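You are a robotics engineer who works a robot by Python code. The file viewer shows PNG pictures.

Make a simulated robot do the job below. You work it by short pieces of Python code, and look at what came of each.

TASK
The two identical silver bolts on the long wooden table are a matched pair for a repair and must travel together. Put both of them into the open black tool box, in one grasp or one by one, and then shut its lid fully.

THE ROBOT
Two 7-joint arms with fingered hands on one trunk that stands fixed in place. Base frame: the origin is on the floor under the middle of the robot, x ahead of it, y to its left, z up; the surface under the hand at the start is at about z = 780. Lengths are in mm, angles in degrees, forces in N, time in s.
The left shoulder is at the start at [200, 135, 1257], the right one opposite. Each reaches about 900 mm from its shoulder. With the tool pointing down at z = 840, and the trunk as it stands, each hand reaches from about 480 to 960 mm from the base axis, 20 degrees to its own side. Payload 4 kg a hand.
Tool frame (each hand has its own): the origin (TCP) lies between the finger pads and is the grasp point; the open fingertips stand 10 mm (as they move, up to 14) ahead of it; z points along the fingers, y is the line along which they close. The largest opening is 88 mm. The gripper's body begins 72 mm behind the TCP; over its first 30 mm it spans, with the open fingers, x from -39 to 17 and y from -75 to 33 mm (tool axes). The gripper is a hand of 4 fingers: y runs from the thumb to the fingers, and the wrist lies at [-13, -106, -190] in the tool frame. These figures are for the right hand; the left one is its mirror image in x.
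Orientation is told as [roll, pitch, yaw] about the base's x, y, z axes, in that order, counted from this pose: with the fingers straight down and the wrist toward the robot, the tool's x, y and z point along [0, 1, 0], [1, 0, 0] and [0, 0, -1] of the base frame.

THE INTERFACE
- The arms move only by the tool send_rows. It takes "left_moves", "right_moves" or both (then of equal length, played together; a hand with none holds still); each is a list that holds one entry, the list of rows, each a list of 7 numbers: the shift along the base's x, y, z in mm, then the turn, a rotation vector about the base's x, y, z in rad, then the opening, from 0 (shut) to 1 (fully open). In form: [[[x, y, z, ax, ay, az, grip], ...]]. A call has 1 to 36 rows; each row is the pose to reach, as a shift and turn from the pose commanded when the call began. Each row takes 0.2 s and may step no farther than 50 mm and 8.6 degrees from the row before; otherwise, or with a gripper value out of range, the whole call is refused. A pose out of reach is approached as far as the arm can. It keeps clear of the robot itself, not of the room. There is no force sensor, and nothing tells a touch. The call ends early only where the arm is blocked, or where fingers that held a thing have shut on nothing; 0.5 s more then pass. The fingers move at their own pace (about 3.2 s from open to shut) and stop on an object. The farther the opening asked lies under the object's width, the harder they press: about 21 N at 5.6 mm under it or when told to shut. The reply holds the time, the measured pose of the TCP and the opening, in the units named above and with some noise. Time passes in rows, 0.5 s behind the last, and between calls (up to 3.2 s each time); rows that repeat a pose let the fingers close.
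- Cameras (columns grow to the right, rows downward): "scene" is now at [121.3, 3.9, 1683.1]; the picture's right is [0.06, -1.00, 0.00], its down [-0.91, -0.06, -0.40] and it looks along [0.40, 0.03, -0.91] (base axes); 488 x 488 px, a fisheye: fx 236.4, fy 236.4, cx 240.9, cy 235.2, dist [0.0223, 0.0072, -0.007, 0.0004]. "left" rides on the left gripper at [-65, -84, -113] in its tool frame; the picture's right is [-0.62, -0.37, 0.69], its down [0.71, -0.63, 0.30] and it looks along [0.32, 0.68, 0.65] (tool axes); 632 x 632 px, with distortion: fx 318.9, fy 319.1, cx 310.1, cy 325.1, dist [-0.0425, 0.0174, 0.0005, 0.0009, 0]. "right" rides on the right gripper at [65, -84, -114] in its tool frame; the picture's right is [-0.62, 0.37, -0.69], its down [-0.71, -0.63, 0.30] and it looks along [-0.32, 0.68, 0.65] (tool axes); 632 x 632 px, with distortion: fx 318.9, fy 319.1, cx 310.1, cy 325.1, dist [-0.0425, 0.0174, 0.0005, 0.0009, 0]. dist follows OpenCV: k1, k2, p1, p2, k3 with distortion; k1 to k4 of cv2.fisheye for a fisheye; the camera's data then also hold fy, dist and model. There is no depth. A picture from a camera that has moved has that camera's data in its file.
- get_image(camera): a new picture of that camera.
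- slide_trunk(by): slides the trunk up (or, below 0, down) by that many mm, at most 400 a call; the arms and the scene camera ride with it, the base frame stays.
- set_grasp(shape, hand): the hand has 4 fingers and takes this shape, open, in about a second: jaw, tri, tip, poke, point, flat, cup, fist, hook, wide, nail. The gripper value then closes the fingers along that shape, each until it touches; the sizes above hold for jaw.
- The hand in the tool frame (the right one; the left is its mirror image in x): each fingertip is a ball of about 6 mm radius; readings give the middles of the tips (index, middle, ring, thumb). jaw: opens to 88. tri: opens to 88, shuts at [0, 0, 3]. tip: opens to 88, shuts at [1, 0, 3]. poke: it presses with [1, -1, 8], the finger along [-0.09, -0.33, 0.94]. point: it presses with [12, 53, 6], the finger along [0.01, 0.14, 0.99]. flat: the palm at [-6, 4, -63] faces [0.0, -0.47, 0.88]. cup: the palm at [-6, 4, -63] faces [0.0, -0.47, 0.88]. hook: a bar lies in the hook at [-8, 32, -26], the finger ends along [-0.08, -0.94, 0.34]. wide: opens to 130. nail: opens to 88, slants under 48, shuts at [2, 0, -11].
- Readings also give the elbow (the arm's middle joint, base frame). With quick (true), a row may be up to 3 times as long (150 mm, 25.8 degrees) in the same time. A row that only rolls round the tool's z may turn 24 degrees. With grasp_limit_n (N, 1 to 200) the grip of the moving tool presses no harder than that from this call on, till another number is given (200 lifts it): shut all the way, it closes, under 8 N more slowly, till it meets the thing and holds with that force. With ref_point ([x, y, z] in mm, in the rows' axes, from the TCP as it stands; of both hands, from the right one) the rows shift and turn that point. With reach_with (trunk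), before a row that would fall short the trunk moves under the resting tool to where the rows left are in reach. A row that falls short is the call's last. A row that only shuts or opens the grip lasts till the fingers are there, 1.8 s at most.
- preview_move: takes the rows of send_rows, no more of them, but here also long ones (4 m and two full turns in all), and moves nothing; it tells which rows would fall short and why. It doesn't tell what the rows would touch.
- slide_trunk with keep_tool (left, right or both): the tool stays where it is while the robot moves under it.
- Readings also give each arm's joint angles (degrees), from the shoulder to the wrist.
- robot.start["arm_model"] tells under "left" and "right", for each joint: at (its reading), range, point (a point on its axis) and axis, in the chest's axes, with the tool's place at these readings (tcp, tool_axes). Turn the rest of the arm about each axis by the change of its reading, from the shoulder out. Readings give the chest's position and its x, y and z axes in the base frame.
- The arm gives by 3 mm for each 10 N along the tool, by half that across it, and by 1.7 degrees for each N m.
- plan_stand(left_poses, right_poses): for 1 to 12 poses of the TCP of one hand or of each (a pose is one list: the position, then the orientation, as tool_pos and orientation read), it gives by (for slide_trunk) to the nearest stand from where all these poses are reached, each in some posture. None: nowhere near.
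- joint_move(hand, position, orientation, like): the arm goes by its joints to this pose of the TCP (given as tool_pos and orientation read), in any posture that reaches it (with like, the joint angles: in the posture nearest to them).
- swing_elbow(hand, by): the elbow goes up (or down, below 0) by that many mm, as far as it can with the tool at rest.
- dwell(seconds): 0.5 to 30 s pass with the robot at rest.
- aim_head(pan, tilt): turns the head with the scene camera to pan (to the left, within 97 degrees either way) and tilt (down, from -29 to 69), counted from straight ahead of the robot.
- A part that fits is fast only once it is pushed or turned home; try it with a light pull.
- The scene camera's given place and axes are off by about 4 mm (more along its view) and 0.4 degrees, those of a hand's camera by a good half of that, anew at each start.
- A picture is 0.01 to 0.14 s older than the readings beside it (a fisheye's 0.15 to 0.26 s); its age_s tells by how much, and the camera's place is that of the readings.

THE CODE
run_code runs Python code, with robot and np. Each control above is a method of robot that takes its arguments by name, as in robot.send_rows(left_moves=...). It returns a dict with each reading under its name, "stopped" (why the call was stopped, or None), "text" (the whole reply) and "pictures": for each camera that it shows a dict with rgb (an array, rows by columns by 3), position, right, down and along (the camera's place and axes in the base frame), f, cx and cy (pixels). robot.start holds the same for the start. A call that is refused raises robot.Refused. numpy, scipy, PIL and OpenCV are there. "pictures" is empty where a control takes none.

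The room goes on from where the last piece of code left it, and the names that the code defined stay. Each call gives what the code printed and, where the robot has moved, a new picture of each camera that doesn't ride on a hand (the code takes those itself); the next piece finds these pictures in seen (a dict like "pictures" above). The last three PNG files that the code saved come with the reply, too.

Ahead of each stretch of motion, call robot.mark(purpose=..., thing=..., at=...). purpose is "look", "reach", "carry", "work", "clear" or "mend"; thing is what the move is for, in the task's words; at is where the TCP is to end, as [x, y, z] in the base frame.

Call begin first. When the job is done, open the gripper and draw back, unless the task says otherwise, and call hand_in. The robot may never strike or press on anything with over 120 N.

Request:
begin()

```text
The code runs in /workdir/runs/start0.
time: 0.0
left_tool_pos: [571.5, 246.2, 1294.1]
left_orientation: [-0.1, 0.1, -0.1]
left_opening: 87.8
left_shape: jaw
left_fingertips: [[-4.2, 49.3, 1.3], [8.6, 50.5, 3.3], [23.4, 49.9, -0.4], [0.5, -49.5, 0.8]]
left_joint angles: [3.4, -6.3, -20.0, 127.4, 27.5, 26.8, -45.2]
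left_elbow: [194.8, 148.7, 1618.8]
right_tool_pos: [481.2, -257.1, 1327.2]
right_orientation: [0.0, 0.1, 0.0]
right_opening: 87.7
right_shape: jaw
right_fingertips: [[4.9, 49.3, 1.2], [-8.5, 49.5, 2.8], [-23.5, 49.7, -0.4], [-0.2, -50.4, 0.1]]
right_joint angles: [20.2, -20.9, -12.8, 132.9, 24.4, 38.3, -48.9]
right_elbow: [106.7, -111.3, 1604.9]
trunk travel left (down, up): [-712.0, 58.0]
chest position: [202.3, 0.5, 1255.2]
chest axes: [[1.0, 0.0, -0.001], [0.0, 1.0, 0.0], [0.001, 0.0, 1.0]]
head pan, tilt: [3.7, 66.1]
at 0 s; pictures: scene
```

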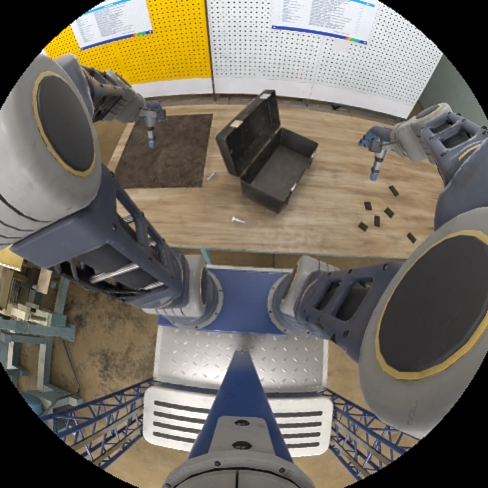

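```python
import numpy as np, cv2, json
from PIL import Image
print(robot.start.keys())
print(robot.start['text'])
print(robot.start['arm_model'])
P={}
for c in ['scene','left','right']:
    r=robot.get_image(camera=c)
    p=r['pictures'][c]; P[c]=p
    print(c,{k:v for k,v in p.items() if k!='rgb'})
im=P['scene']['rgb']
Image.fromarray(im[70:270,170:370]).resize((1200,1200),Image.BICUBIC).save('s.png')
Image.fromarray(P['left']['rgb']).save('l.png')
Image.fromarray(P['right']['rgb']).save('r.png')
```

```text
dict_keys(['stopped', 'text', 'time', 'left_tool_pos', 'left_orientation', 'left_opening', 'left_shape', 'left_fingertips', 'left_joint angles', 'left_elbow', 'right_tool_pos', 'right_orientation', 'right_opening', 'right_shape', 'right_fingertips', 'right_joint angles', 'right_elbow', 'trunk travel left (down, up)', 'chest position', 'chest axes', 'head pan, tilt', 'pictures', 'arm_model'])
time: 0.0
left_tool_pos: [571.5, 246.2, 1294.1]
left_orientation: [-0.1, 0.1, -0.1]
left_opening: 87.8
left_shape: jaw
left_fingertips: [[-4.2, 49.3, 1.3], [8.6, 50.5, 3.3], [23.4, 49.9, -0.4], [0.5, -49.5, 0.8]]
left_joint angles: [3.4, -6.3, -20.0, 127.4, 27.5, 26.8, -45.2]
left_elbow: [194.8, 148.7, 1618.8]
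right_tool_pos: [481.2, -257.1, 1327.2]
right_orientation: [0.0, 0.1, 0.0]
right_opening: 87.7
right_shape: jaw
right_fingertips: [[4.9, 49.3, 1.2], [-8.5, 49.5, 2.8], [-23.5, 49.7, -0.4], [-0.2, -50.4, 0.1]]
right_joint angles: [20.2, -20.9, -12.8, 132.9, 24.4, 38.3, -48.9]
right_elbow: [106.7, -111.3, 1604.9]
trunk travel left (down, up): [-712.0, 58.0]
chest position: [202.3, 0.5, 1255.2]
chest axes: [[1.0, 0.0, -0.001], [0.0, 1.0, 0.0], [0.001, 0.0, 1.0]]
head pan, tilt: [3.7, 66.1]
{'left': {'at': [3.4, -6.27, -20.02, 127.37, 27.5, 26.78, -45.17], 'range': [[-124.0, 124.0], [-84.0, 118.0], [-147.0, 147.0], [2.0, 147.0], [-164.0, 164.0], [-115.0, 115.0], [-172.0, 172.0]], 'point': [[-1.1, 135.0, -149.5], [-1.2, 135.0, 0.5], [-13.1, 134.3, 107.9], [-7.1, 147.3, 362.5], [91.1, 188.7, 340.8], [263.1, 258.2, 227.6], [305.3, 258.2, 171.7]], 'axis': [[-0.001, 0.0, 1.0], [-0.0593, 0.9982, 0.0], [0.11, 0.0065, -0.9939], [-0.3954, 0.9177, -0.0378], [-0.7915, -0.3196, 0.5209], [-0.5659, 0.7051, -0.4273], [-0.6026, 0.0, 0.798]], 'slides': [False, False, False, False, False, False, False], 'tcp': [369.2, 245.6, 37.9], 'tool_axes': [[0.0001, 1.0, 0.0001], [1.0, -0.0001, 0.001], [0.001, 0.0001, -1.0]]}, 'right': {'at': [20.23, -20.91, -12.83, 132.89, 24.44, 38.34, -48.88], 'range': [[-124.0, 124.0], [-84.0, 118.0], [-147.0, 147.0], [2.0, 147.0], [-164.0, 164.0], [-115.0, 115.0], [-172.0, 172.0]], 'point': [[-1.1, -135.0, -149.5], [-1.2, -135.0, 0.5], [-37.5, -121.7, 101.4], [-93.4, -109.9, 349.9], [-1.3, -167.6, 345.2], [172.1, -269.2, 262.5], [214.3, -269.2, 206.7]], 'axis': [[0.001, 0.0, -1.0], [0.3458, 0.9383, 0.0004], [-0.3357, 0.1234, 0.9338], [0.5318, 0.8431, 0.0798], [0.7981, -0.4674, -0.3802], [0.6013, 0.6575, 0.454], [0.6026, -0.0001, -0.7981]], 'slides': [False, False, False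, False, False, False, False], 'tcp': [278.2, -256.6, 72.8], 'tool_axes': [[0.0002, 1.0, 0.0], [1.0, -0.0002, 0.0009], [0.0009, 0.0, -1.0]]}}
scene {'position': array([ 121.3,    3.9, 1683.1]), 'right': array([ 0.0647, -0.9979,  0.    ]), 'down': array([-0.9129, -0.0591, -0.404 ]), 'along': array([ 0.4031,  0.0262, -0.9148]), 'f': 236.4, 'cx': 240.9, 'cy': 235.2, 'fy': 236.4, 'dist': array([ 0.0223,  0.0072, -0.007 ,  0.0004]), 'model': 'fisheye', 'age_s': 0.169}
left {'position': array([ 488.8,  182.1, 1405.3]), 'right': array([-0.3695, -0.6197, -0.6924]), 'down': array([-0.6295,  0.7151, -0.304 ]), 'along': array([ 0.6835,  0.3235, -0.6543]), 'f': 318.9, 'cx': 310.1, 'cy': 325.1, 'fy': 319.1, 'dist': array([-0.0425,  0.0174,  0.0005,  0.0009,  0.    ]), 'model': 'radial', 'age_s': 0.023}
right {'position': array([ 396.7, -190.9, 1442.4]), 'right': array([ 0.3714, -0.6193,  0.6918]), 'down': array([-0.6299, -0.7154, -0.3024]), 'along': array([ 0.6821, -0.3234, -0.6558]), 'f': 318.9, 'cx': 310.1, 'cy': 325.1, 'fy': 319.1, 'dist': array([-0.0425,  0.0174,  0.0005,  0.0009,  0.    ]), 'model': 'radial', 'age_s': 0.034}
at 0 s; pictures: s.png, l.png, r.png
```

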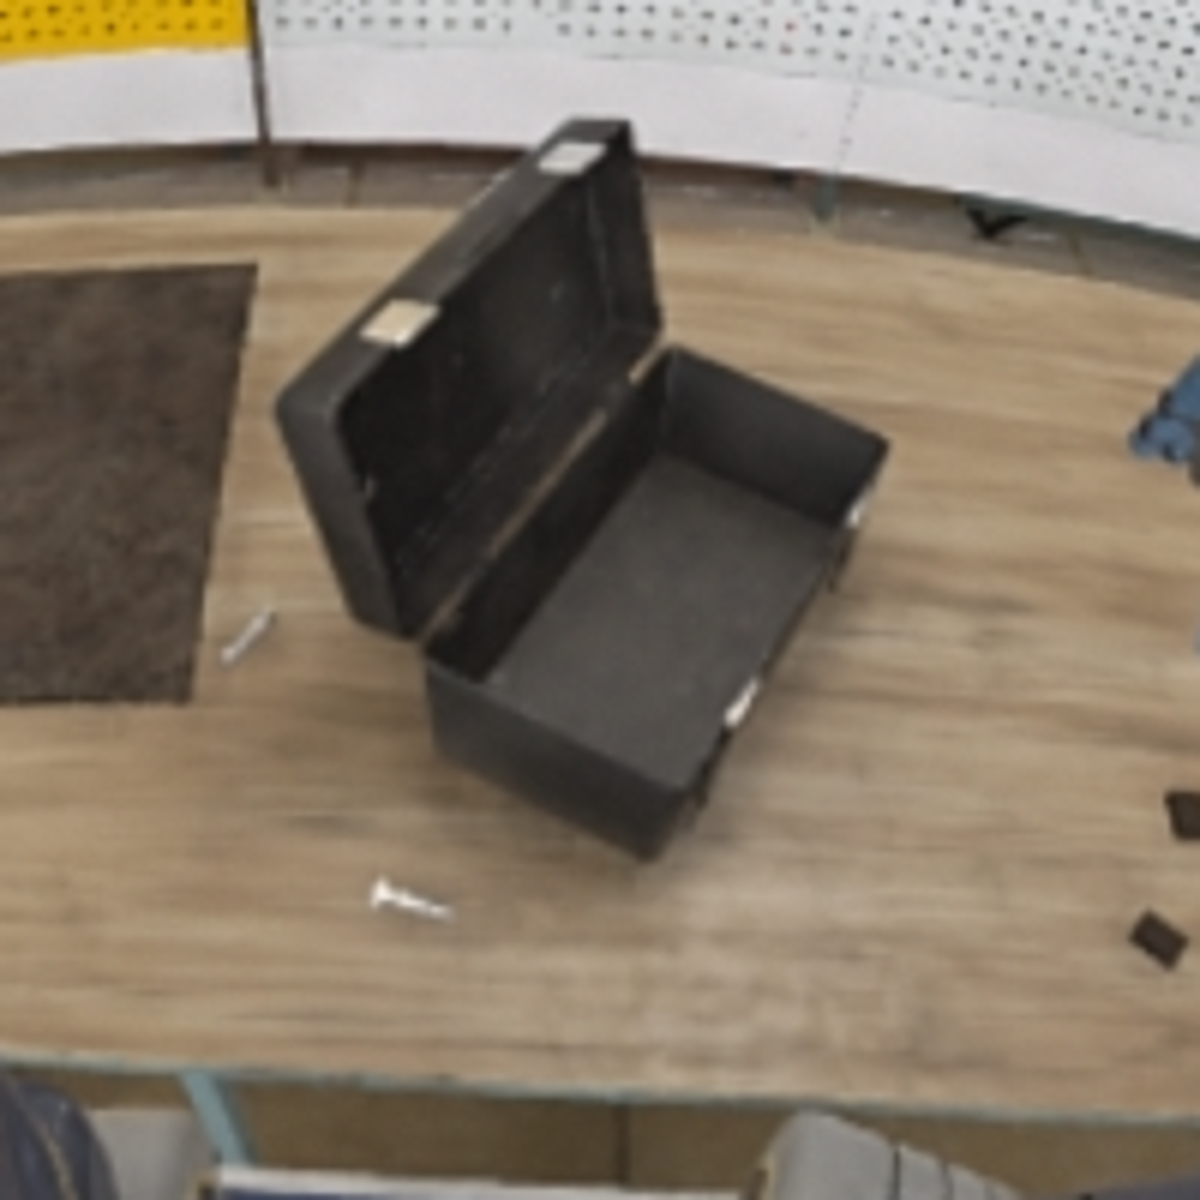

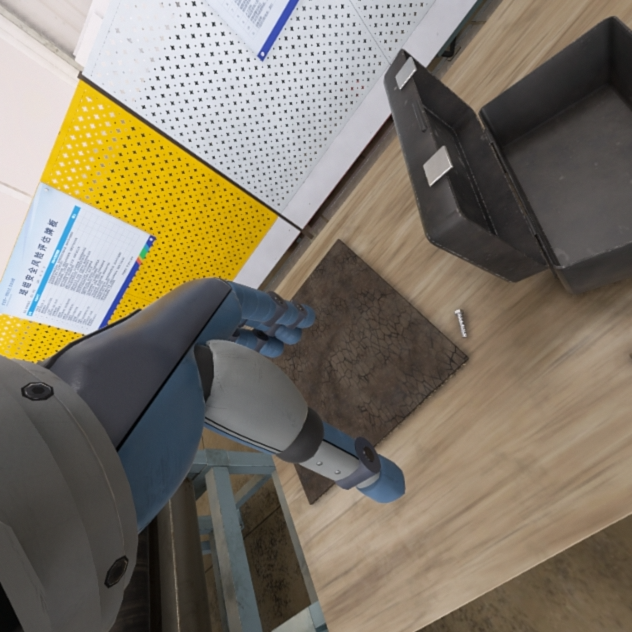

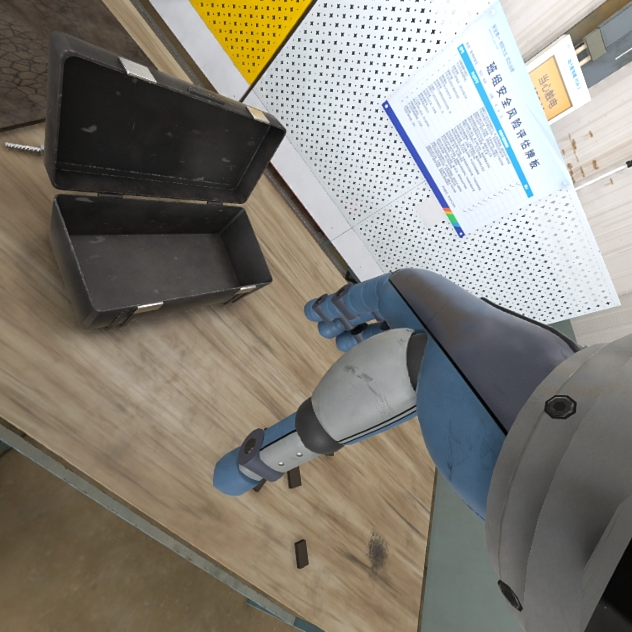

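```python
from scipy.spatial.transform import Rotation as Rot
def Kof(p): return np.array([[p['f'],0,p['cx']],[0,p['fy'],p['cy']],[0,0,1.]])
def Rof(p): return np.array([p['right'],p['down'],p['along']],float)
def ray(p,uv):
    a=np.array([[uv]],float)
    if p['model']=='fisheye': n=cv2.fisheye.undistortPoints(a,Kof(p),np.array(p['dist'],float))
    else: n=cv2.undistortPoints(a,Kof(p),np.array(p['dist'],float))
    d=Rof(p).T@np.array([n[0,0,0],n[0,0,1],1.]); return np.array(p['position'],float),d/np.linalg.norm(d)
def onz(p,uv,z):
    o,d=ray(p,uv); return o+d*(z-o[2])/d[2]
def proj(p,X):
    X=np.atleast_2d(np.array(X,float)); c=(X-p['position'])@Rof(p).T
    if p['model']=='fisheye': u,_=cv2.fisheye.projectPoints(c[None],np.zeros(3),np.zeros(3),Kof(p),np.array(p['dist'],float))
    else: u,_=cv2.projectPoints(c,np.zeros(3),np.zeros(3),Kof(p),np.array(p['dist'],float))
    return u.reshape(-1,2)
def tri(*obs):
    A=np.zeros((3,3));b=np.zeros(3);rs=[]
    for p,uv in obs:
        o,d=ray(p,uv);M=np.eye(3)-np.outer(d,d);A+=M;b+=M@o;rs.append((o,M))
    X=np.linalg.solve(A,b); return X.round(1),[round(float(np.linalg.norm(M@(X-o))),1) for o,M in rs]
def crop(p,x0,y0,x1,y1,name,s=None,gamma=1.0,step=None,pts=None):
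    im=p['rgb'][y0:y1,x0:x1]
    if s is None: s=int(1100/max(x1-x0,y1-y0))
    im=(255*(im/255.)**gamma).astype(np.uint8)
    im=cv2.resize(im,None,fx=s,fy=s,interpolation=cv2.INTER_CUBIC).copy()
    if step is None: step=10 if x1-x0<=130 else 20
    for x in range((x0//step+1)*step,x1,step):
        X=int((x-x0+.5)*s); cv2.line(im,(X,0),(X,10),(255,0,0),1); cv2.putText(im,str(x),(X-12,24),0,.4,(255,0,0),1)
    for y in range((y0//step+1)*step,y1,step):
        Y=int((y-y0+.5)*s); cv2.line(im,(0,Y),(10,Y),(255,0,0),1); cv2.putText(im,str(y),(12,Y+4),0,.4,(255,0,0),1)
    if pts is not None:
        for u in proj(p,pts):
            cv2.circle(im,(int((u[0]-x0+.5)*s),int((u[1]-y0+.5)*s)),3,(0,255,0),-1)
    Image.fromarray(im).save(name); print(name,'origin',x0,y0,'scale',s)
crop(P['left'],360,0,632,360,'l.png',s=3,gamma=.7)
crop(P['right'],0,10,330,350,'r.png',s=3,gamma=.7)
crop(P['scene'],195,80,335,235,'s.png',s=7,gamma=.7)
```

```text
l.png origin 360 0 scale 3
r.png origin 0 10 scale 3
s.png origin 195 80 scale 7
at 0 s; pictures: l.png, r.png, s.png
```

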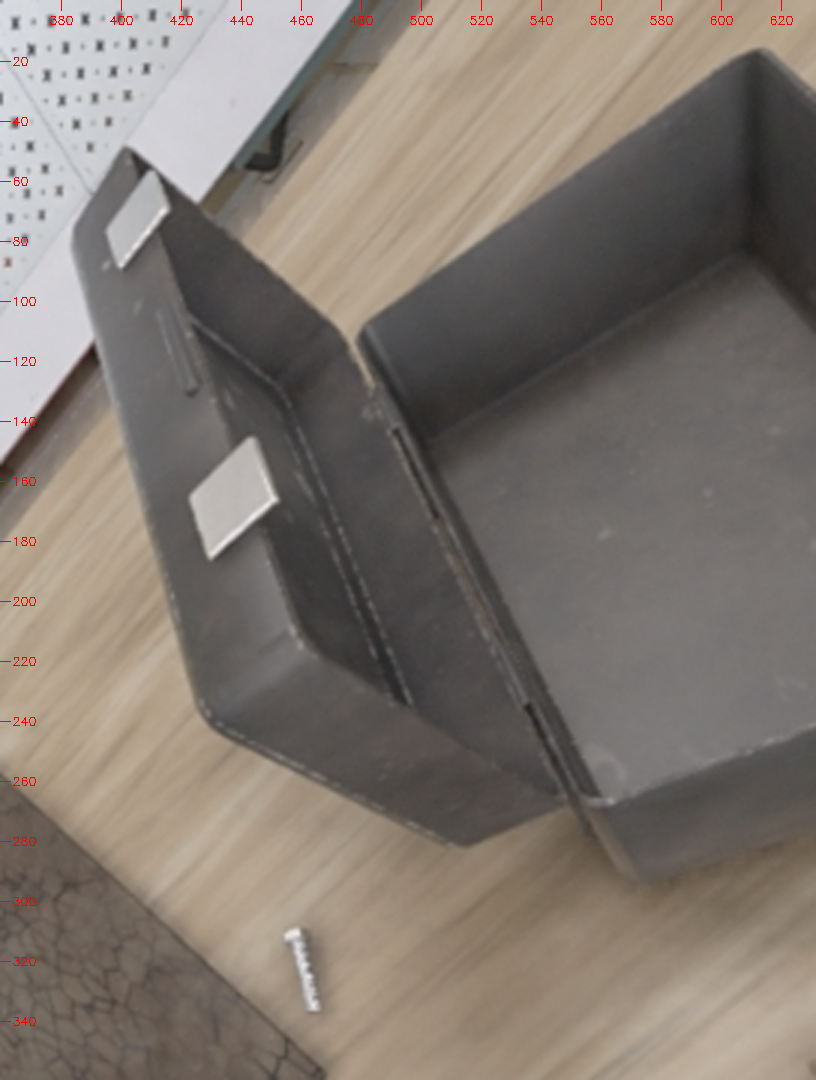

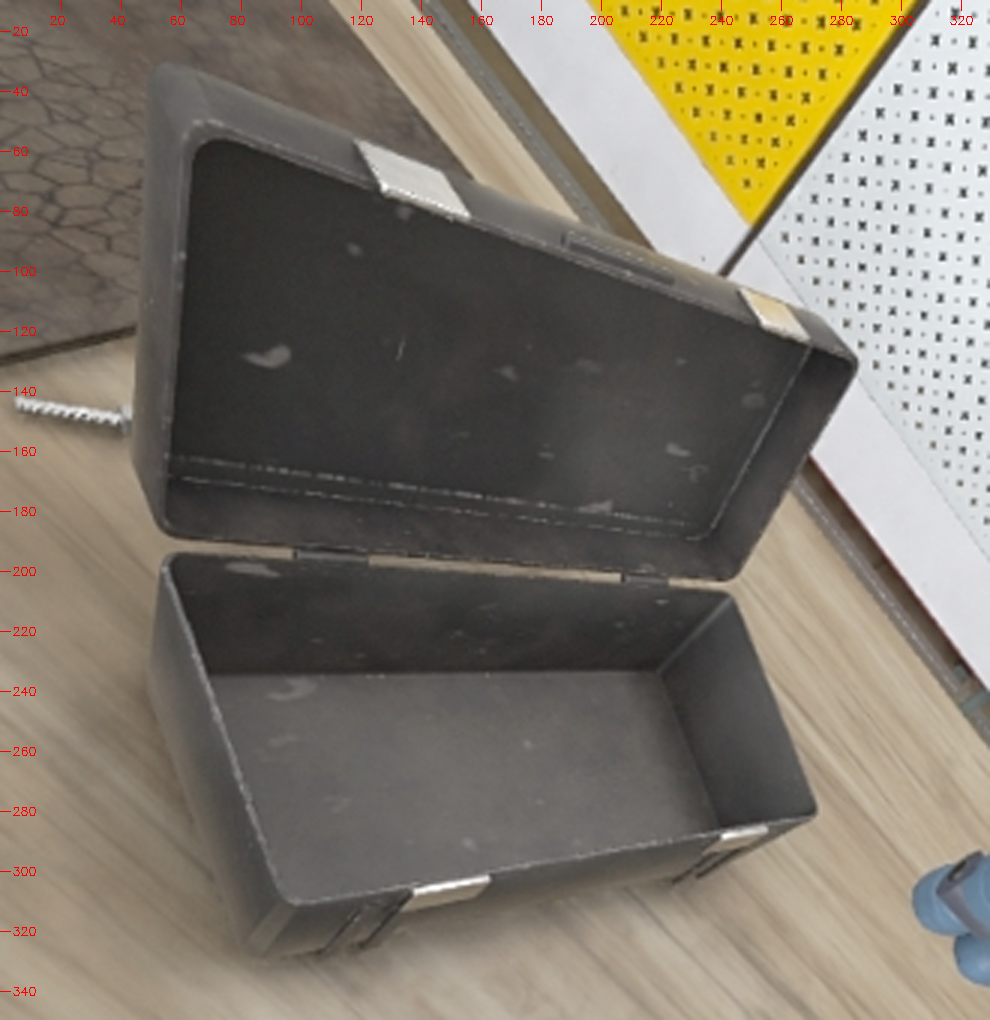

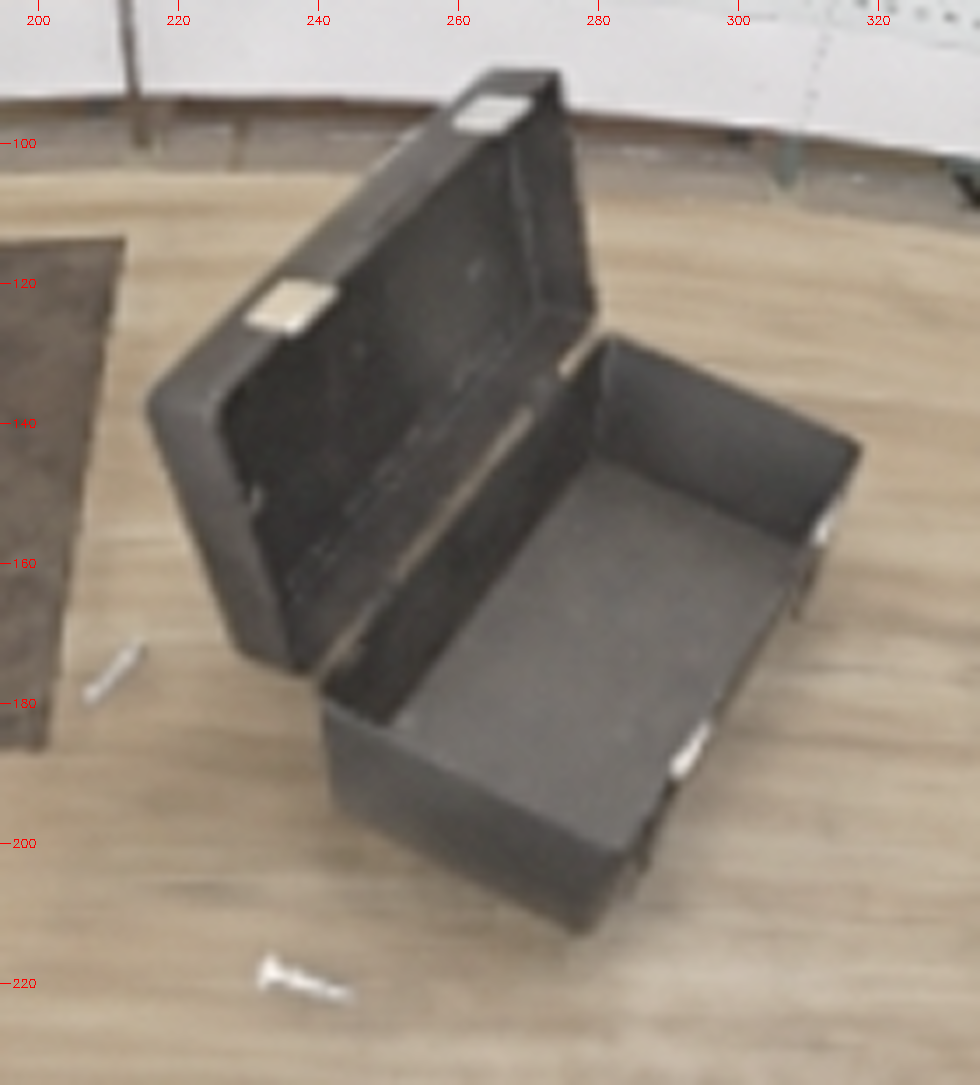

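```python
L=lambda x,y:(P['left'],(360+x/3-.5,y/3-.5))
R=lambda x,y:(P['right'],(x/3-.5,10+y/3-.5))
S=lambda x,y:(P['scene'],(195+x/7-.5,80+y/7-.5))
pts={
'boltA tip':[L(314,1009),R(14,405),S(87,701)],
'boltA head':[L(296,934),R(128,420),S(140,649)],
'rim back far':[L(362,330),R(733,594),S(610,334)],
'rim front far':[L(762,48),R(817,812),S(862,449)],
'rim back near':[L(592,803),R(165,556),S(322,695)],
'rim front near':[R(288,903),S(620,850)],
'floor back far':[L(428,442),R(660,671),S(597,455)],
'floor front far':[L(748,252),S(805,545)],
'bottom front near':[R(255,950),S(580,935)],
'bottom back near':[L(635,882),S(335,803)],
'lid rim far':[L(127,148),R(855,360),S(558,72)],
'lid rim near':[L(303,645),R(198,135),S(218,410)],
'lid top near':[L(207,722),R(160,65),S(148,402)],
'lid top far':[L(75,235),S(490,70)],
'latch near':[L(233,498),R(412,180),S(292,305)],
'latch far':[L(138,219),R(773,315),S(492,113)],
'lid low near':[L(563,798),R(165,532),S(300,675)],
'lid low far':[L(343,335),R(738,578),S(597,315)],
'lid top low near':[L(463,846),S(240,655)],
'mat corner':[(P['left'],(468.5,358.5)),S(47,750)],
'mat corner far':[(P['left'],(338.5,238.5)),S(126,238)],
'hinge near':[L(545,745),R(332,555)],
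'hinge far':[L(415,472),R(645,580)],
}
T={}
for k,v in pts.items():
    T[k]=tri(*v)[0];print(k,*tri(*v))
for uv in [S(265,972),S(350,995),S(87,701),S(140,649)]:
    print(onz(*uv,785).round(1))
for uv in [L(314,1009),L(296,934),R(14,405),R(128,420)]:
    print(onz(*uv,785).round(1))
```

```text
boltA tip [786.  208.7 788.5] [1.7, 5.1, 5.2]
boltA head [831.2 180.2 793. ] [2.8, 3.4, 4.7]
rim back far [1061.2 -135.3  898.8] [4.7, 2.2, 6.7]
rim front far [ 963.6 -307.7  900.5] [5.2, 1.8, 6.8]
rim back near [714.1  47.9 902.4] [3.4, 2.3, 5.2]
rim front near [ 612.2 -127.2  917.8] [0.7, 0.7]
floor back far [1050.4 -139.4  786.1] [3.8, 3.1, 6.8]
floor front far [ 960.5 -290.4  796.6] [9.6, 9.6]
bottom front near [ 629.6 -122.3  790.4] [0.4, 0.4]
bottom back near [721.2  39.6 778.3] [4.5, 4.5]
lid rim far [1089.3  -79.  1097.7] [3.4, 3.7, 6.8]
lid rim near [ 746.7  101.3 1096.3] [2.3, 2.8, 4.8]
lid top near [ 769.3  141.  1081.5] [2.7, 1.2, 3.7]
lid top far [1119.5  -40.8 1078.2] [5.5, 5.5]
latch near [ 820.5   68.7 1106.2] [3.0, 2.0, 5.0]
latch far [1020.2  -36.4 1104.9] [3.7, 3.5, 7.0]
lid low near [720.5  57.1 911.4] [0.9, 3.7, 4.2]
lid low far [1070.4 -126.9  905.1] [7.8, 0.7, 8.5]
lid top low near [741.9  96.6 904.5] [2.5, 2.5]
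mat corner [747.9 232.3 789.6] [3.0, 3.0]
mat corner far [1309.8  254.6  779.3] [5.2, 5.2]
hinge near [782.1  25.3 881.2] [19.2, 19.2]
hinge far [983.5 -82.3 875.4] [20.4, 20.4]
[593.6  71.4 785. ]
[581.1  18.4 785. ]
[795.  209.7 785. ]
[842. 179. 785.]
[787.5 210.5 785. ]
[835.5 183.  785. ]
[782.3 208.  785. ]
[832.3 184.  785. ]
at 0 s; pictures: none, as the robot has not moved
```

```python
R0=np.array([[0,1,0],[1,0,0],[0,0,-1.]]).T
def Rt(o): return Rot.from_euler('xyz',o,degrees=True).as_matrix()@R0
def ori(Rm): return Rot.from_matrix(Rm@R0.T).as_euler('xyz',degrees=True)
AM=robot.start['arm_model']
def fk(h,q,chest):
    m=AM[h]; Rm=np.eye(3); t=np.zeros(3); ps=[]
    for i in range(7):
        p=np.array(m['point'][i]);a=np.array(m['axis'][i]);a=a/np.linalg.norm(a)
        ps.append(Rm@p+t+chest)
        Ri=Rot.from_rotvec(a*np.radians(q[i]-m['at'][i])).as_matrix()
        t=t+Rm@(p-Ri@p); Rm=Rm@Ri
    return Rm@np.array(m['tcp'])+t+chest, Rm@np.array(m['tool_axes']).T, np.array(ps)
from scipy.optimize import least_squares
def ik(h,pos,o,chest,q0,w=0.02):
    rg=np.array(AM[h]['range']); Rd=Rt(o); q0=np.clip(q0,rg[:,0]+1.1,rg[:,1]-1.1)
    def f(q):
        p,Rm,_=fk(h,q,chest)
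        return np.r_[p-pos,300*Rot.from_matrix(Rm@Rd.T).as_rotvec(),w*(q-q0)]
    s=least_squares(f,q0,bounds=(rg[:,0]+1,rg[:,1]-1))
    return s.x,np.linalg.norm(s.fun[:6])
for yaw in [-118,-110,-100,-90]:
    r=robot.plan_stand(left_poses=[[809,196,780,0,0,yaw],[809,196,860,0,0,yaw]])
    print(yaw,r['text'])
    for dz in [0,-100,-200,-300]:
        ch=np.array([202.3,.5,1255.2+dz])
        q,e=ik('left',np.array([809,196,780.]),[0,0,yaw],ch,np.array(AM['left']['at']))
        print('   ',dz,q.round(0),round(e,1),fk('left',q,ch)[2][[3,5]].round(0).tolist())
```

```text
-118 by: None
    0 [  13.  107.    3.   13.   24.   82. -139.] 47.2 [[527.0, 208.0, 1116.0], [817.0, 272.0, 991.0]]
    -100 [  12.   99.   -1.   13.   28.   92. -135.] 20.9 [[543.0, 211.0, 1061.0], [846.0, 279.0, 977.0]]
    -200 [  12.   91.   -3.   13.   31.  100. -132.] 5.2 [[552.0, 213.0, 1012.0], [864.0, 282.0, 971.0]]
    -300 [  12.   82.   -2.   14.   31.  108. -128.] 1.0 [[555.0, 214.0, 968.0], [869.0, 283.0, 970.0]]
-110 by: None
    0 [  14.  107.    3.   13.   27.   79. -133.] 39.2 [[525.0, 212.0, 1114.0], [813.0, 280.0, 987.0]]
    -100 [  13.  100.   -1.   13.   31.   89. -130.] 12.5 [[541.0, 216.0, 1060.0], [843.0, 288.0, 974.0]]
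    -200 [  14.   85.    2.   26.   28.   91. -128.] 0.1 [[553.0, 221.0, 1049.0], [857.0, 291.0, 970.0]]
    -300 [  14.   74.    4.   32.   27.   95. -125.] 0.1 [[547.0, 221.0, 1020.0], [857.0, 291.0, 970.0]]
-100 by: None
    0 [  15.  108.    3.   13.   32.   76. -127.] 28.0 [[523.0, 217.0, 1111.0], [809.0, 290.0, 982.0]]
    -100 [  14.   99.   -1.   15.   34.   85. -123.] 0.8 [[541.0, 222.0, 1063.0], [839.0, 298.0, 970.0]]
    -200 [  16.   79.    7.   40.   27.   79. -124.] 0.0 [[548.0, 233.0, 1090.0], [840.0, 298.0, 970.0]]
    -300 [  17.   69.    7.   43.   27.   85. -120.] 0.0 [[537.0, 231.0, 1054.0], [840.0, 298.0, 970.0]]
-90 by: -200.0
    0 [  15.  108.    2.   13.   35.   72. -120.] 15.7 [[521.0, 221.0, 1108.0], [804.0, 297.0, 977.0]]
    -100 [  17.   89.    7.   37.   30.   69. -121.] 0.1 [[547.0, 238.0, 1125.0], [822.0, 302.0, 970.0]]
    -200 [  19.   75.    9.   50.   29.   69. -119.] 0.0 [[541.0, 244.0, 1117.0], [822.0, 302.0, 970.0]]
    -300 [  18.   64.    8.   53.   29.   75. -115.] 0.0 [[526.0, 238.0, 1079.0], [822.0, 302.0, 970.0]]
at 0 s; pictures: scene
```

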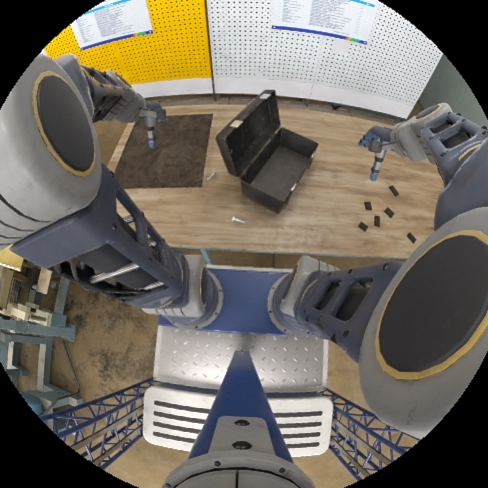

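```python
def lean(yaw,a):
    # lean the hand about its pinch axis
    return ori(Rt([0,0,yaw])@Rot.from_euler('y',a,degrees=True).as_matrix())
for yaw,a in [(-118,10),(-118,15),(-118,20),(-112,10),(-112,15),(-108,8),(-105,5)]:
    o=lean(yaw,a)
    r=robot.plan_stand(left_poses=[[809,196,778,*o],[809,196,840,*o],[580,45,778,0,0,-13],[580,45,900,0,0,-13],[805,-102,790,0,0,-28],[805,-102,960,0,0,-28]])
    print(yaw,a,o.round(1),Rt(o)[:,2].round(2),r['text'])
    for dz in [-100,-150,-200]:
        ch=np.array([202.3,.5,1255.2+dz])
        q,e=ik('left',np.array([809,196,780.]),o,ch,np.array(AM['left']['at']))
        print('   ',dz,q.round(0),round(e,1),fk('left',q,ch)[2][[3,5]].round(0).tolist())
for dz in [-150,-200]:
  ch=np.array([202.3,.5,1255.2+dz])
  for h in ['left','right']:
    for ps in [[580,45,778,0,0,-13],[580,45,900,0,0,-13],[805,-102,790,0,0,-28],[805,-102,960,0,0,-28]]:
        q,e=ik(h,np.array(ps[:3],float),ps[3:],ch,np.array(AM[h]['at']))
        print(dz,h,ps,q.round(0),round(e,1),fk(h,q,ch)[2][[3,5]].round(0).tolist())
print(onz(P['scene'],(270,251),780))
crop(P['scene'],90,90,460,290,'s.png',s=4)
```

```text
-118 10 [  10.    0. -118.] [ 0.15 -0.08 -0.98] by: None
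    -100 [  14.  100.   -0.   13.   33.   88. -143.] 1.6 [[540.0, 222.0, 1060.0], [839.0, 299.0, 970.0]]
    -150 [  16.   87.    7.   32.   26.   83. -144.] 0.1 [[550.0, 232.0, 1090.0], [841.0, 299.0, 969.0]]
    -200 [  17.   79.    9.   39.   25.   83. -143.] 0.1 [[548.0, 236.0, 1087.0], [841.0, 299.0, 969.0]]
-118 15 [  15.    0. -118.] [ 0.23 -0.12 -0.97] by: None
    -100 [  17.   92.    8.   31.   28.   77. -151.] 0.1 [[545.0, 238.0, 1108.0], [826.0, 307.0, 967.0]]
    -150 [  19.   83.   11.   41.   25.   76. -150.] 0.0 [[546.0, 247.0, 1113.0], [826.0, 307.0, 967.0]]
    -200 [  20.   77.   12.   47.   24.   76. -148.] 0.0 [[541.0, 250.0, 1105.0], [826.0, 307.0, 967.0]]
-118 20 [  20.    0. -118.] [ 0.3  -0.16 -0.94] by: -200.0
    -100 [  21.   89.   13.   40.   26.   71. -156.] 0.0 [[542.0, 255.0, 1127.0], [812.0, 314.0, 963.0]]
    -150 [  22.   81.   15.   48.   25.   70. -155.] 0.0 [[540.0, 263.0, 1126.0], [812.0, 314.0, 963.0]]
    -200 [  23.   75.   16.   52.   25.   71. -153.] 0.0 [[534.0, 265.0, 1117.0], [812.0, 314.0, 963.0]]
-112 10 [  10.   -0. -112.] [ 0.16 -0.07 -0.98] by: None
    -100 [  16.   92.    6.   30.   28.   77. -142.] 0.1 [[546.0, 233.0, 1105.0], [830.0, 302.0, 969.0]]
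    -150 [  18.   83.    9.   40.   26.   76. -141.] 0.0 [[548.0, 241.0, 1112.0], [830.0, 302.0, 969.0]]
    -200 [  19.   77.   11.   45.   25.   76. -140.] 0.0 [[543.0, 244.0, 1104.0], [830.0, 302.0, 969.0]]
-112 15 [  15.   -0. -112.] [ 0.24 -0.1  -0.97] by: -200.0
    -100 [  20.   88.   12.   40.   27.   70. -148.] 0.0 [[544.0, 250.0, 1131.0], [814.0, 308.0, 967.0]]
    -150 [  21.   81.   13.   48.   25.   69. -147.] 0.0 [[542.0, 256.0, 1129.0], [814.0, 308.0, 967.0]]
    -200 [  22.   74.   14.   52.   25.   70. -145.] 0.0 [[536.0, 258.0, 1120.0], [814.0, 308.0, 967.0]]
-108 8 [   8.    0. -108.] [ 0.13 -0.04 -0.99] by: None
    -100 [  17.   91.    7.   31.   29.   76. -138.] 0.1 [[547.0, 234.0, 1110.0], [828.0, 301.0, 970.0]]
    -150 [  18.   83.    9.   41.   26.   74. -137.] 0.0 [[548.0, 241.0, 1115.0], [828.0, 301.0, 970.0]]
    -200 [  19.   76.   10.   46.   26.   75. -136.] 0.0 [[543.0, 244.0, 1107.0], [828.0, 301.0, 970.0]]
-105 5 [   5.    0. -105.] [ 0.08 -0.02 -1.  ] by: None
    -100 [  16.   93.    5.   27.   30.   78. -133.] 0.1 [[547.0, 229.0, 1100.0], [832.0, 299.0, 970.0]]
    -150 [  17.   84.    8.   39.   27.   76. -133.] 0.1 [[549.0, 237.0, 1109.0], [833.0, 299.0, 970.0]]
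    -200 [  18.   77.    9.   44.   26.   76. -131.] 0.0 [[545.0, 239.0, 1102.0], [833.0, 299.0, 970.0]]
-150 left [580, 45, 778, 0, 0, -13] [  1.  55.  13. 138.   5. -49. -15.] 0.0 [[517.0, 135.0, 1283.0], [480.0, 81.0, 968.0]]
-150 left [580, 45, 900, 0, 0, -13] [  3.  30.  15. 144.   9. -30. -15.] 0.0 [[413.0, 136.0, 1400.0], [480.0, 81.0, 1090.0]]
-150 left [805, -102, 790, 0, 0, -28] [-11.  65.  12.  83.  26.  -4. -42.] 0.0 [[535.0, 61.0, 1224.0], [717.0, -41.0, 980.0]]
-150 left [805, -102, 960, 0, 0, -28] [-21.  45.  -4.  86.  34.  14. -39.] 0.0 [[464.0, 35.0, 1333.0], [717.0, -41.0, 1150.0]]
-150 right [580, 45, 778, 0, 0, -13] [-29.  54.   7. 129.  48. -43.  -2.] 0.0 [[474.0, 20.0, 1287.0], [474.0, 56.0, 968.0]]
-150 right [580, 45, 900, 0, 0, -13] [-33.  32.   3. 134.  66. -31. -22.] 0.0 [[387.0, -13.0, 1392.0], [474.0, 56.0, 1090.0]]
-150 right [805, -102, 790, 0, 0, -28] [-14.  61.  -8.  92.  79. -16. -43.] 0.0 [[526.0, -60.0, 1247.0], [706.0, -63.0, 980.0]]
-150 right [805, -102, 960, 0, 0, -28] [  4.  42.  17.  96. 106. -32. -84.] 0.0 [[467.0, -142.0, 1351.0], [706.0, -63.0, 1150.0]]
-200 left [580, 45, 778, 0, 0, -13] [  2.  45.  14. 141.   7. -43. -15.] 0.0 [[482.0, 135.0, 1285.0], [480.0, 81.0, 968.0]]
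-200 left [580, 45, 900, 0, 0, -13] [  5.  20.  17. 144.  11. -20. -15.] 0.0 [[358.0, 137.0, 1382.0], [480.0, 81.0, 1090.0]]
-200 left [805, -102, 790, 0, 0, -28] [-13.  59.   9.  85.  30.   0. -43.] 0.0 [[518.0, 55.0, 1213.0], [717.0, -41.0, 980.0]]
-200 left [805, -102, 960, 0, 0, -28] [-24.  41.  -8.  85.  31.  20. -34.] 0.0 [[444.0, 32.0, 1303.0], [717.0, -41.0, 1150.0]]
-200 right [580, 45, 778, 0, 0, -13] [-30.  45.   5. 132.  53. -38.  -7.] 0.0 [[442.0, 10.0, 1285.0], [474.0, 56.0, 968.0]]
-200 right [580, 45, 900, 0, 0, -13] [-30.  24.   6. 134.  81. -29. -39.] 0.0 [[353.0, -42.0, 1371.0], [474.0, 56.0, 1090.0]]
-200 right [805, -102, 790, 0, 0, -28] [ -8.  54.  -0.  95.  88. -21. -58.] 0.0 [[512.0, -90.0, 1236.0], [706.0, -63.0, 980.0]]
-200 right [805, -102, 960, 0, 0, -28] [  8.  38.  23.  94. 112. -37. -93.] 0.0 [[448.0, -154.0, 1320.0], [706.0, -63.0, 1150.0]]
[456.59362267 -93.28422651 780.        ]
s.png origin 90 90 scale 4
at 0 s; pictures: scene, s.png
```

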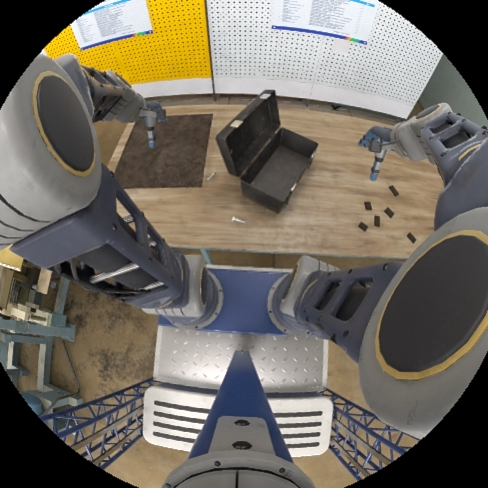

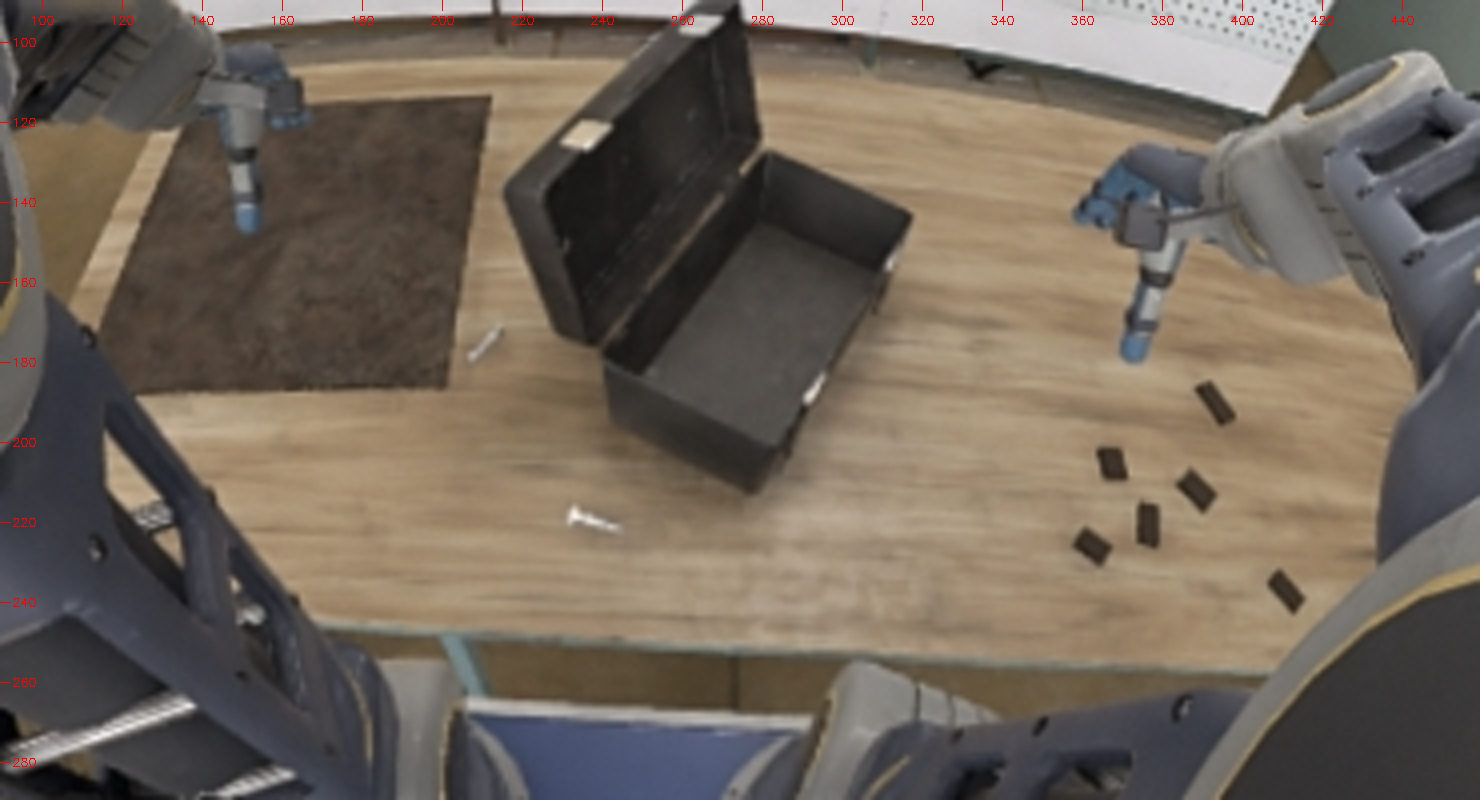

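```python
from scipy.spatial.transform import Slerp
from scipy.interpolate import PchipInterpolator
CMD={h:dict(p=np.array(robot.start[h+'_tool_pos'],float),R=Rt([0,0,0]),g=1.0) for h in ['left','right']}
def show(r,h='left'):
    print('t',r['time'],'stopped',r['stopped'])
    for k in ['tool_pos','orientation','opening','fingertips','joint angles','elbow']: print(' ',k,r[h+'_'+k])
    print('  chest',r['chest position'])
def path(h,wps,v=36,w=6.5,n=None,ease=True):
    c=CMD[h]; ps=[c['p']];rv=[np.zeros(3)];gs=[c['g']];Rl=c['R'];ts=[0]
    for p,o,g in wps:
        Rm=Rl if o is None else (Rt(o) if np.ndim(o)==1 else o)
        a=np.degrees(Rot.from_matrix(Rm@Rl.T).magnitude()); p=np.array(p,float)
        ts.append(ts[-1]+max(np.linalg.norm(p-ps[-1])/v,a/w,.3))
        ps.append(p);rv.append(Rot.from_matrix(Rm@c['R'].T).as_rotvec());gs.append(gs[-1] if g is None else g);Rl=Rm
    Y=np.c_[np.array(ps)-c['p'],rv,gs]; f=PchipInterpolator(ts,Y)
    if n is None: n=int(np.ceil(ts[-1]))+(2 if ease else 0)
    wt=np.ones(n)
    if ease and n>=4: wt[0]=.45;wt[1]=.85;wt[-1]=.3;wt[-2]=.7
    rows=f(np.cumsum(wt)/wt.sum()*ts[-1]); rows[:,6]=np.clip(rows[:,6],0,1)
    return rows
def commit(h,rows):
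    c=CMD[h]; c['p']=c['p']+rows[-1][:3]; c['R']=Rot.from_rotvec(rows[-1][3:6]).as_matrix()@c['R']; c['g']=float(rows[-1][6])
def send(h,rows,**kw):
    global LAST
    rows=np.array(rows,float)
    r=robot.send_rows(**{h+'_moves':[rows.tolist()]},**kw); commit(h,rows); LAST=r; show(r,h)
    print('  cmd',CMD[h]['p'].round(1),ori(CMD[h]['R']).round(1),CMD[h]['g'])
    if r['stopped']: print(r['text'])
    return r
def prev(h,rows): print(robot.preview_move(**{h+'_moves':[np.array(rows).tolist()]})['text'])
def pic(c): return robot.get_image(camera=c)['pictures'][c]
robot.mark(purpose='reach',thing='near silver bolt',at=[576,47,780])
r=robot.set_grasp(shape='nail',hand='left'); show(r)
rows=path('left',[([576,60,960],[0,0,-12],.36),([576,47,860],[0,0,-13],.32)])
prev('left',rows)
send('left',rows)
P1=pic('left'); Image.fromarray(P1['rgb']).resize((1264,1264),Image.BICUBIC).save('l.png')
```

```text
t 0.9 stopped None
  tool_pos [571.7, 246.1, 1294.3]
  orientation [-0.1, 0.1, -0.1]
  opening 85.9
  fingertips [[-0.3, 48.2, 2.3], [7.9, -3.3, -35.7], [19.8, -7.5, -42.3], [0.5, -49.5, 0.8]]
  joint angles [3.4, -6.2, -20.0, 127.3, 27.4, 26.9, -45.0]
  elbow [194.3, 144.5, 1620.8]
  chest [202.3, 0.5, 1255.2]
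every row is in reach
left fingertips at the last pose, as now bent (base frame): [[621.0, 35.0, 858.0], [574.0, 55.0, 896.0], [573.0, 68.0, 902.0], [526.0, 58.0, 859.0]]
t 5.4 stopped None
  tool_pos [573.7, 45.0, 861.1]
  orientation [0.2, 0.1, -13.1]
  opening 28.3
  fingertips [[-0.2, 19.4, -11.4], [7.9, -3.2, -40.0], [21.2, -6.4, -46.3], [-0.7, -20.3, -11.5]]
  joint angles [-57.7, 85.6, -42.7, 131.9, 164.0, 65.0, -118.5]
  elbow [416.4, -157.5, 1260.9]
  chest [200.7, -0.7, 1256.9]
  cmd [576.  47. 860.] [  0.   0. -13.] 0.32
at 5 s; pictures: scene, l.png
```

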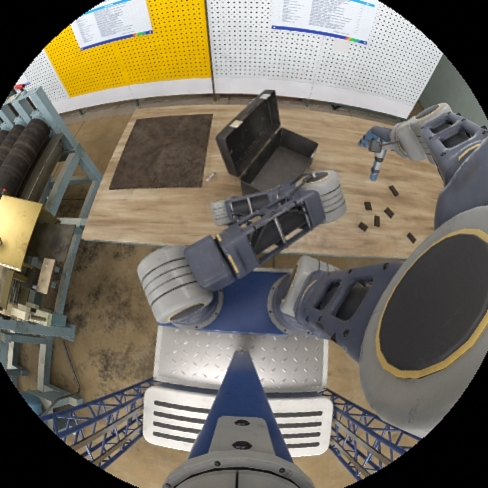

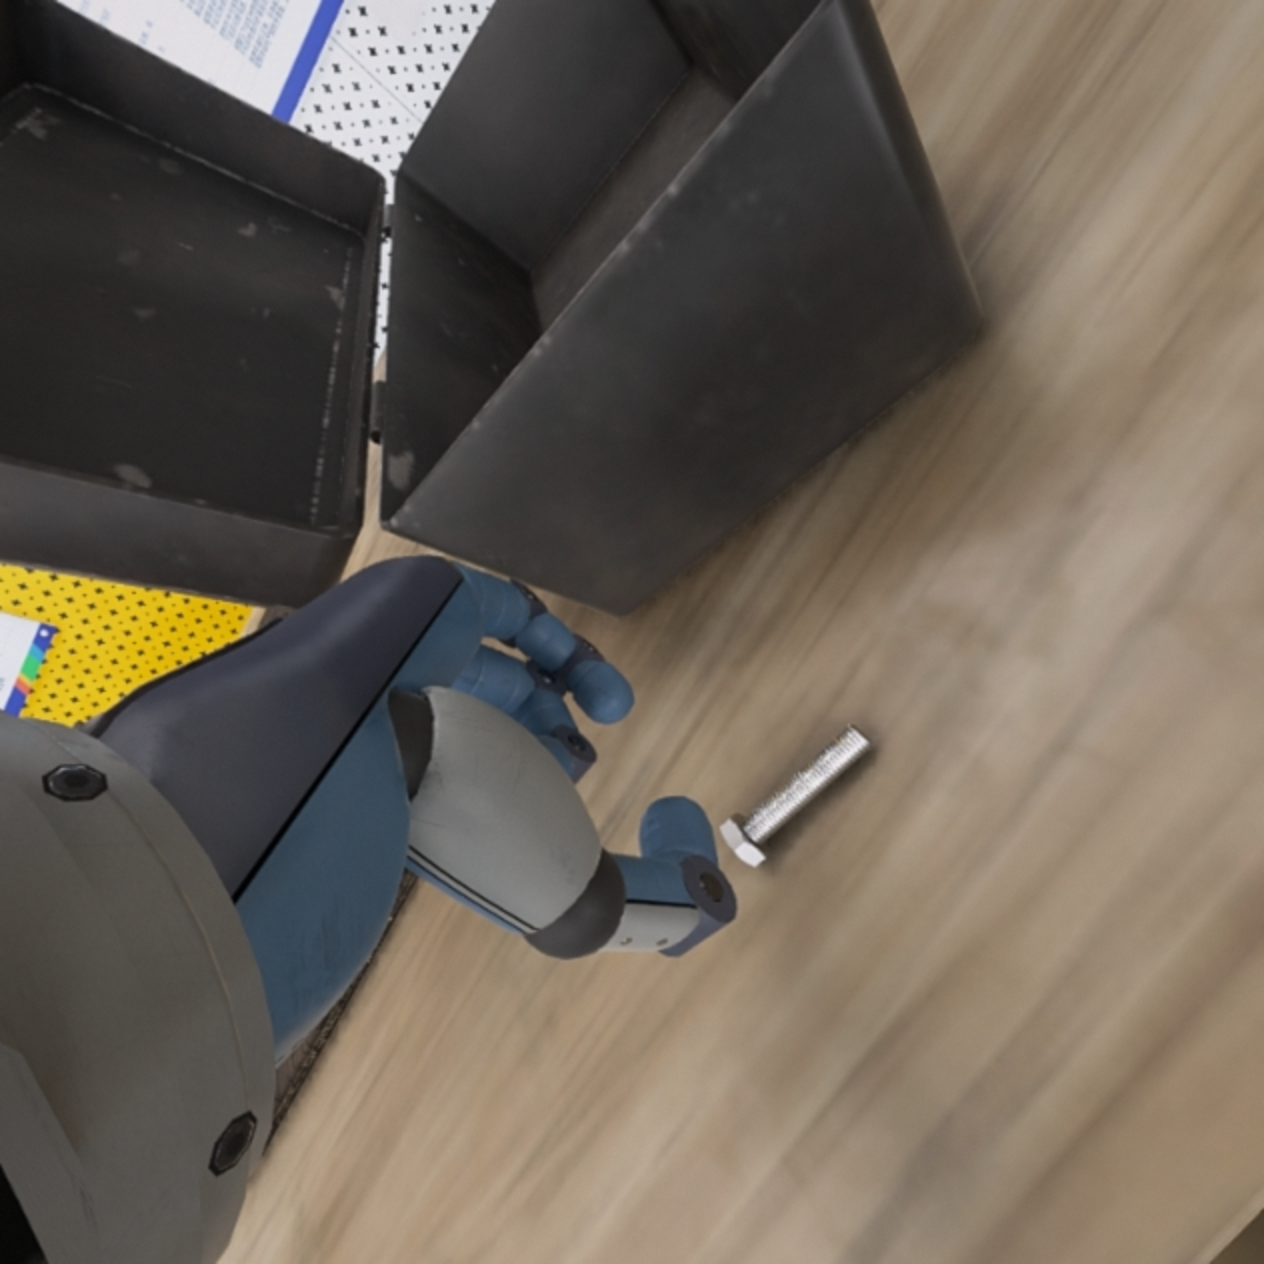

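```python
print(LAST['text'])
r=robot.get_image(camera='left'); print(r['text']); P1=r['pictures']['left']
print({k:v for k,v in P1.items() if k!='rgb'})
crop(P1,345,345,455,445,'l.png',s=10)
Image.fromarray(pic('right')['rgb']).save('r.png')
L1=lambda x,y:(P1,(x/2-.5,y/2-.5))
print('head',tri(L1(743,842),S(267,973)));print('tip',tri(L1(860,736),S(350,995)))
print('bot front near',tri(L1(983,328),R(255,950),S(580,935)))
print('bot back near',tri(L1(622,615),L(635,882),S(335,803)))
print('rim back near',tri(L1(388,525),L(592,803),R(165,556)))
print('rim back far',tri(L1(399,170),L(362,330),R(733,594)))
print('floor back far',tri(L1(530,270),L(428,442),R(660,671)))
for z in [780,785,790]:
    print(z,onz(*L1(743,842),z+3).round(1),onz(*L1(860,736),z).round(1))
prev('left',path('left',[([576,47,775],None,None)]))
```

```text
time: 5.4
left_tool_pos: [573.7, 45.0, 861.1]
left_orientation: [0.2, 0.1, -13.1]
left_opening: 28.3
left_shape: nail
left_fingertips: [[-0.2, 19.4, -11.4], [7.9, -3.2, -40.0], [21.2, -6.4, -46.3], [-0.7, -20.3, -11.5]]
left_joint angles: [-57.7, 85.6, -42.7, 131.9, 164.0, 65.0, -118.5]
left_elbow: [416.4, -157.5, 1260.9]
right_tool_pos: [481.7, -257.6, 1327.3]
right_orientation: [0.0, 0.1, 0.0]
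right_opening: 87.6
right_shape: jaw
right_fingertips: [[4.9, 49.3, 1.2], [-8.5, 49.5, 2.8], [-23.5, 49.7, -0.4], [-0.2, -50.4, 0.1]]
right_joint angles: [20.2, -20.8, -12.8, 132.9, 24.4, 38.3, -48.9]
right_elbow: [107.7, -108.9, 1606.0]
left joints allow a turn about the tool's z of: [100.0, 0.0]
trunk travel left (down, up): [-712.0, 58.0]
chest position: [200.7, -0.7, 1256.9]
chest axes: [[1.0, -0.0001, -0.0011], [0.0001, 1.0, 0.0003], [0.0011, -0.0003, 1.0]]
head pan, tilt: [3.7, 66.1]
taken
{'position': array([479. ,   1.9, 974.2]), 'right': array([-0.5001, -0.5185, -0.6935]), 'down': array([-0.4513,  0.8396, -0.3023]), 'along': array([ 0.7391,  0.1618, -0.6539]), 'f': 318.9, 'cx': 310.1, 'cy': 325.1, 'fy': 319.1, 'dist': array([-0.0425,  0.0174,  0.0005,  0.0009,  0.    ]), 'model': 'radial', 'age_s': 0.043}
l.png origin 345 345 scale 10
head (array([592. ,  70.5, 782.7]), [2.0, 2.0])
tip (array([585.4,  18.6, 771.8]), [2.2, 2.2])
bot front near (array([ 632.7, -122.8,  778.8]), [4.1, 1.6, 3.4])
bot back near (array([724.6,  38.6, 770.5]), [1.1, 4.4, 5.1])
rim back near (array([715.6,  48.5, 895.7]), [3.3, 1.0, 2.5])
rim back far (array([1060.1, -134.7,  895.4]), [1.7, 1.2, 2.0])
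floor back far (array([1051.3, -139.3,  780.2]), [2.2, 0.4, 1.8])
780 [589.6  70.4 783. ] [578.7  17.9 780. ]
785 [586.7  68.6 788. ] [576.2  17.5 785. ]
790 [583.8  66.8 793. ] [573.6  17.1 790. ]
left hand would fall short: row 2, 3, 4, 5 (row 2: joint 5 at its end (1 is at the shoulder); short by 25.0 mm and 0.0 degrees; another posture of the arm reaches the last pose; with reach_with the robot looks for a place from which the rows are in reach)
left fingertips at the last pose, as now bent (base frame): [[594.0, 41.0, 786.0], [574.0, 55.0, 815.0], [574.0, 68.0, 821.0], [554.0, 50.0, 786.0]]
at 5 s; pictures: scene, l.png, r.png
```

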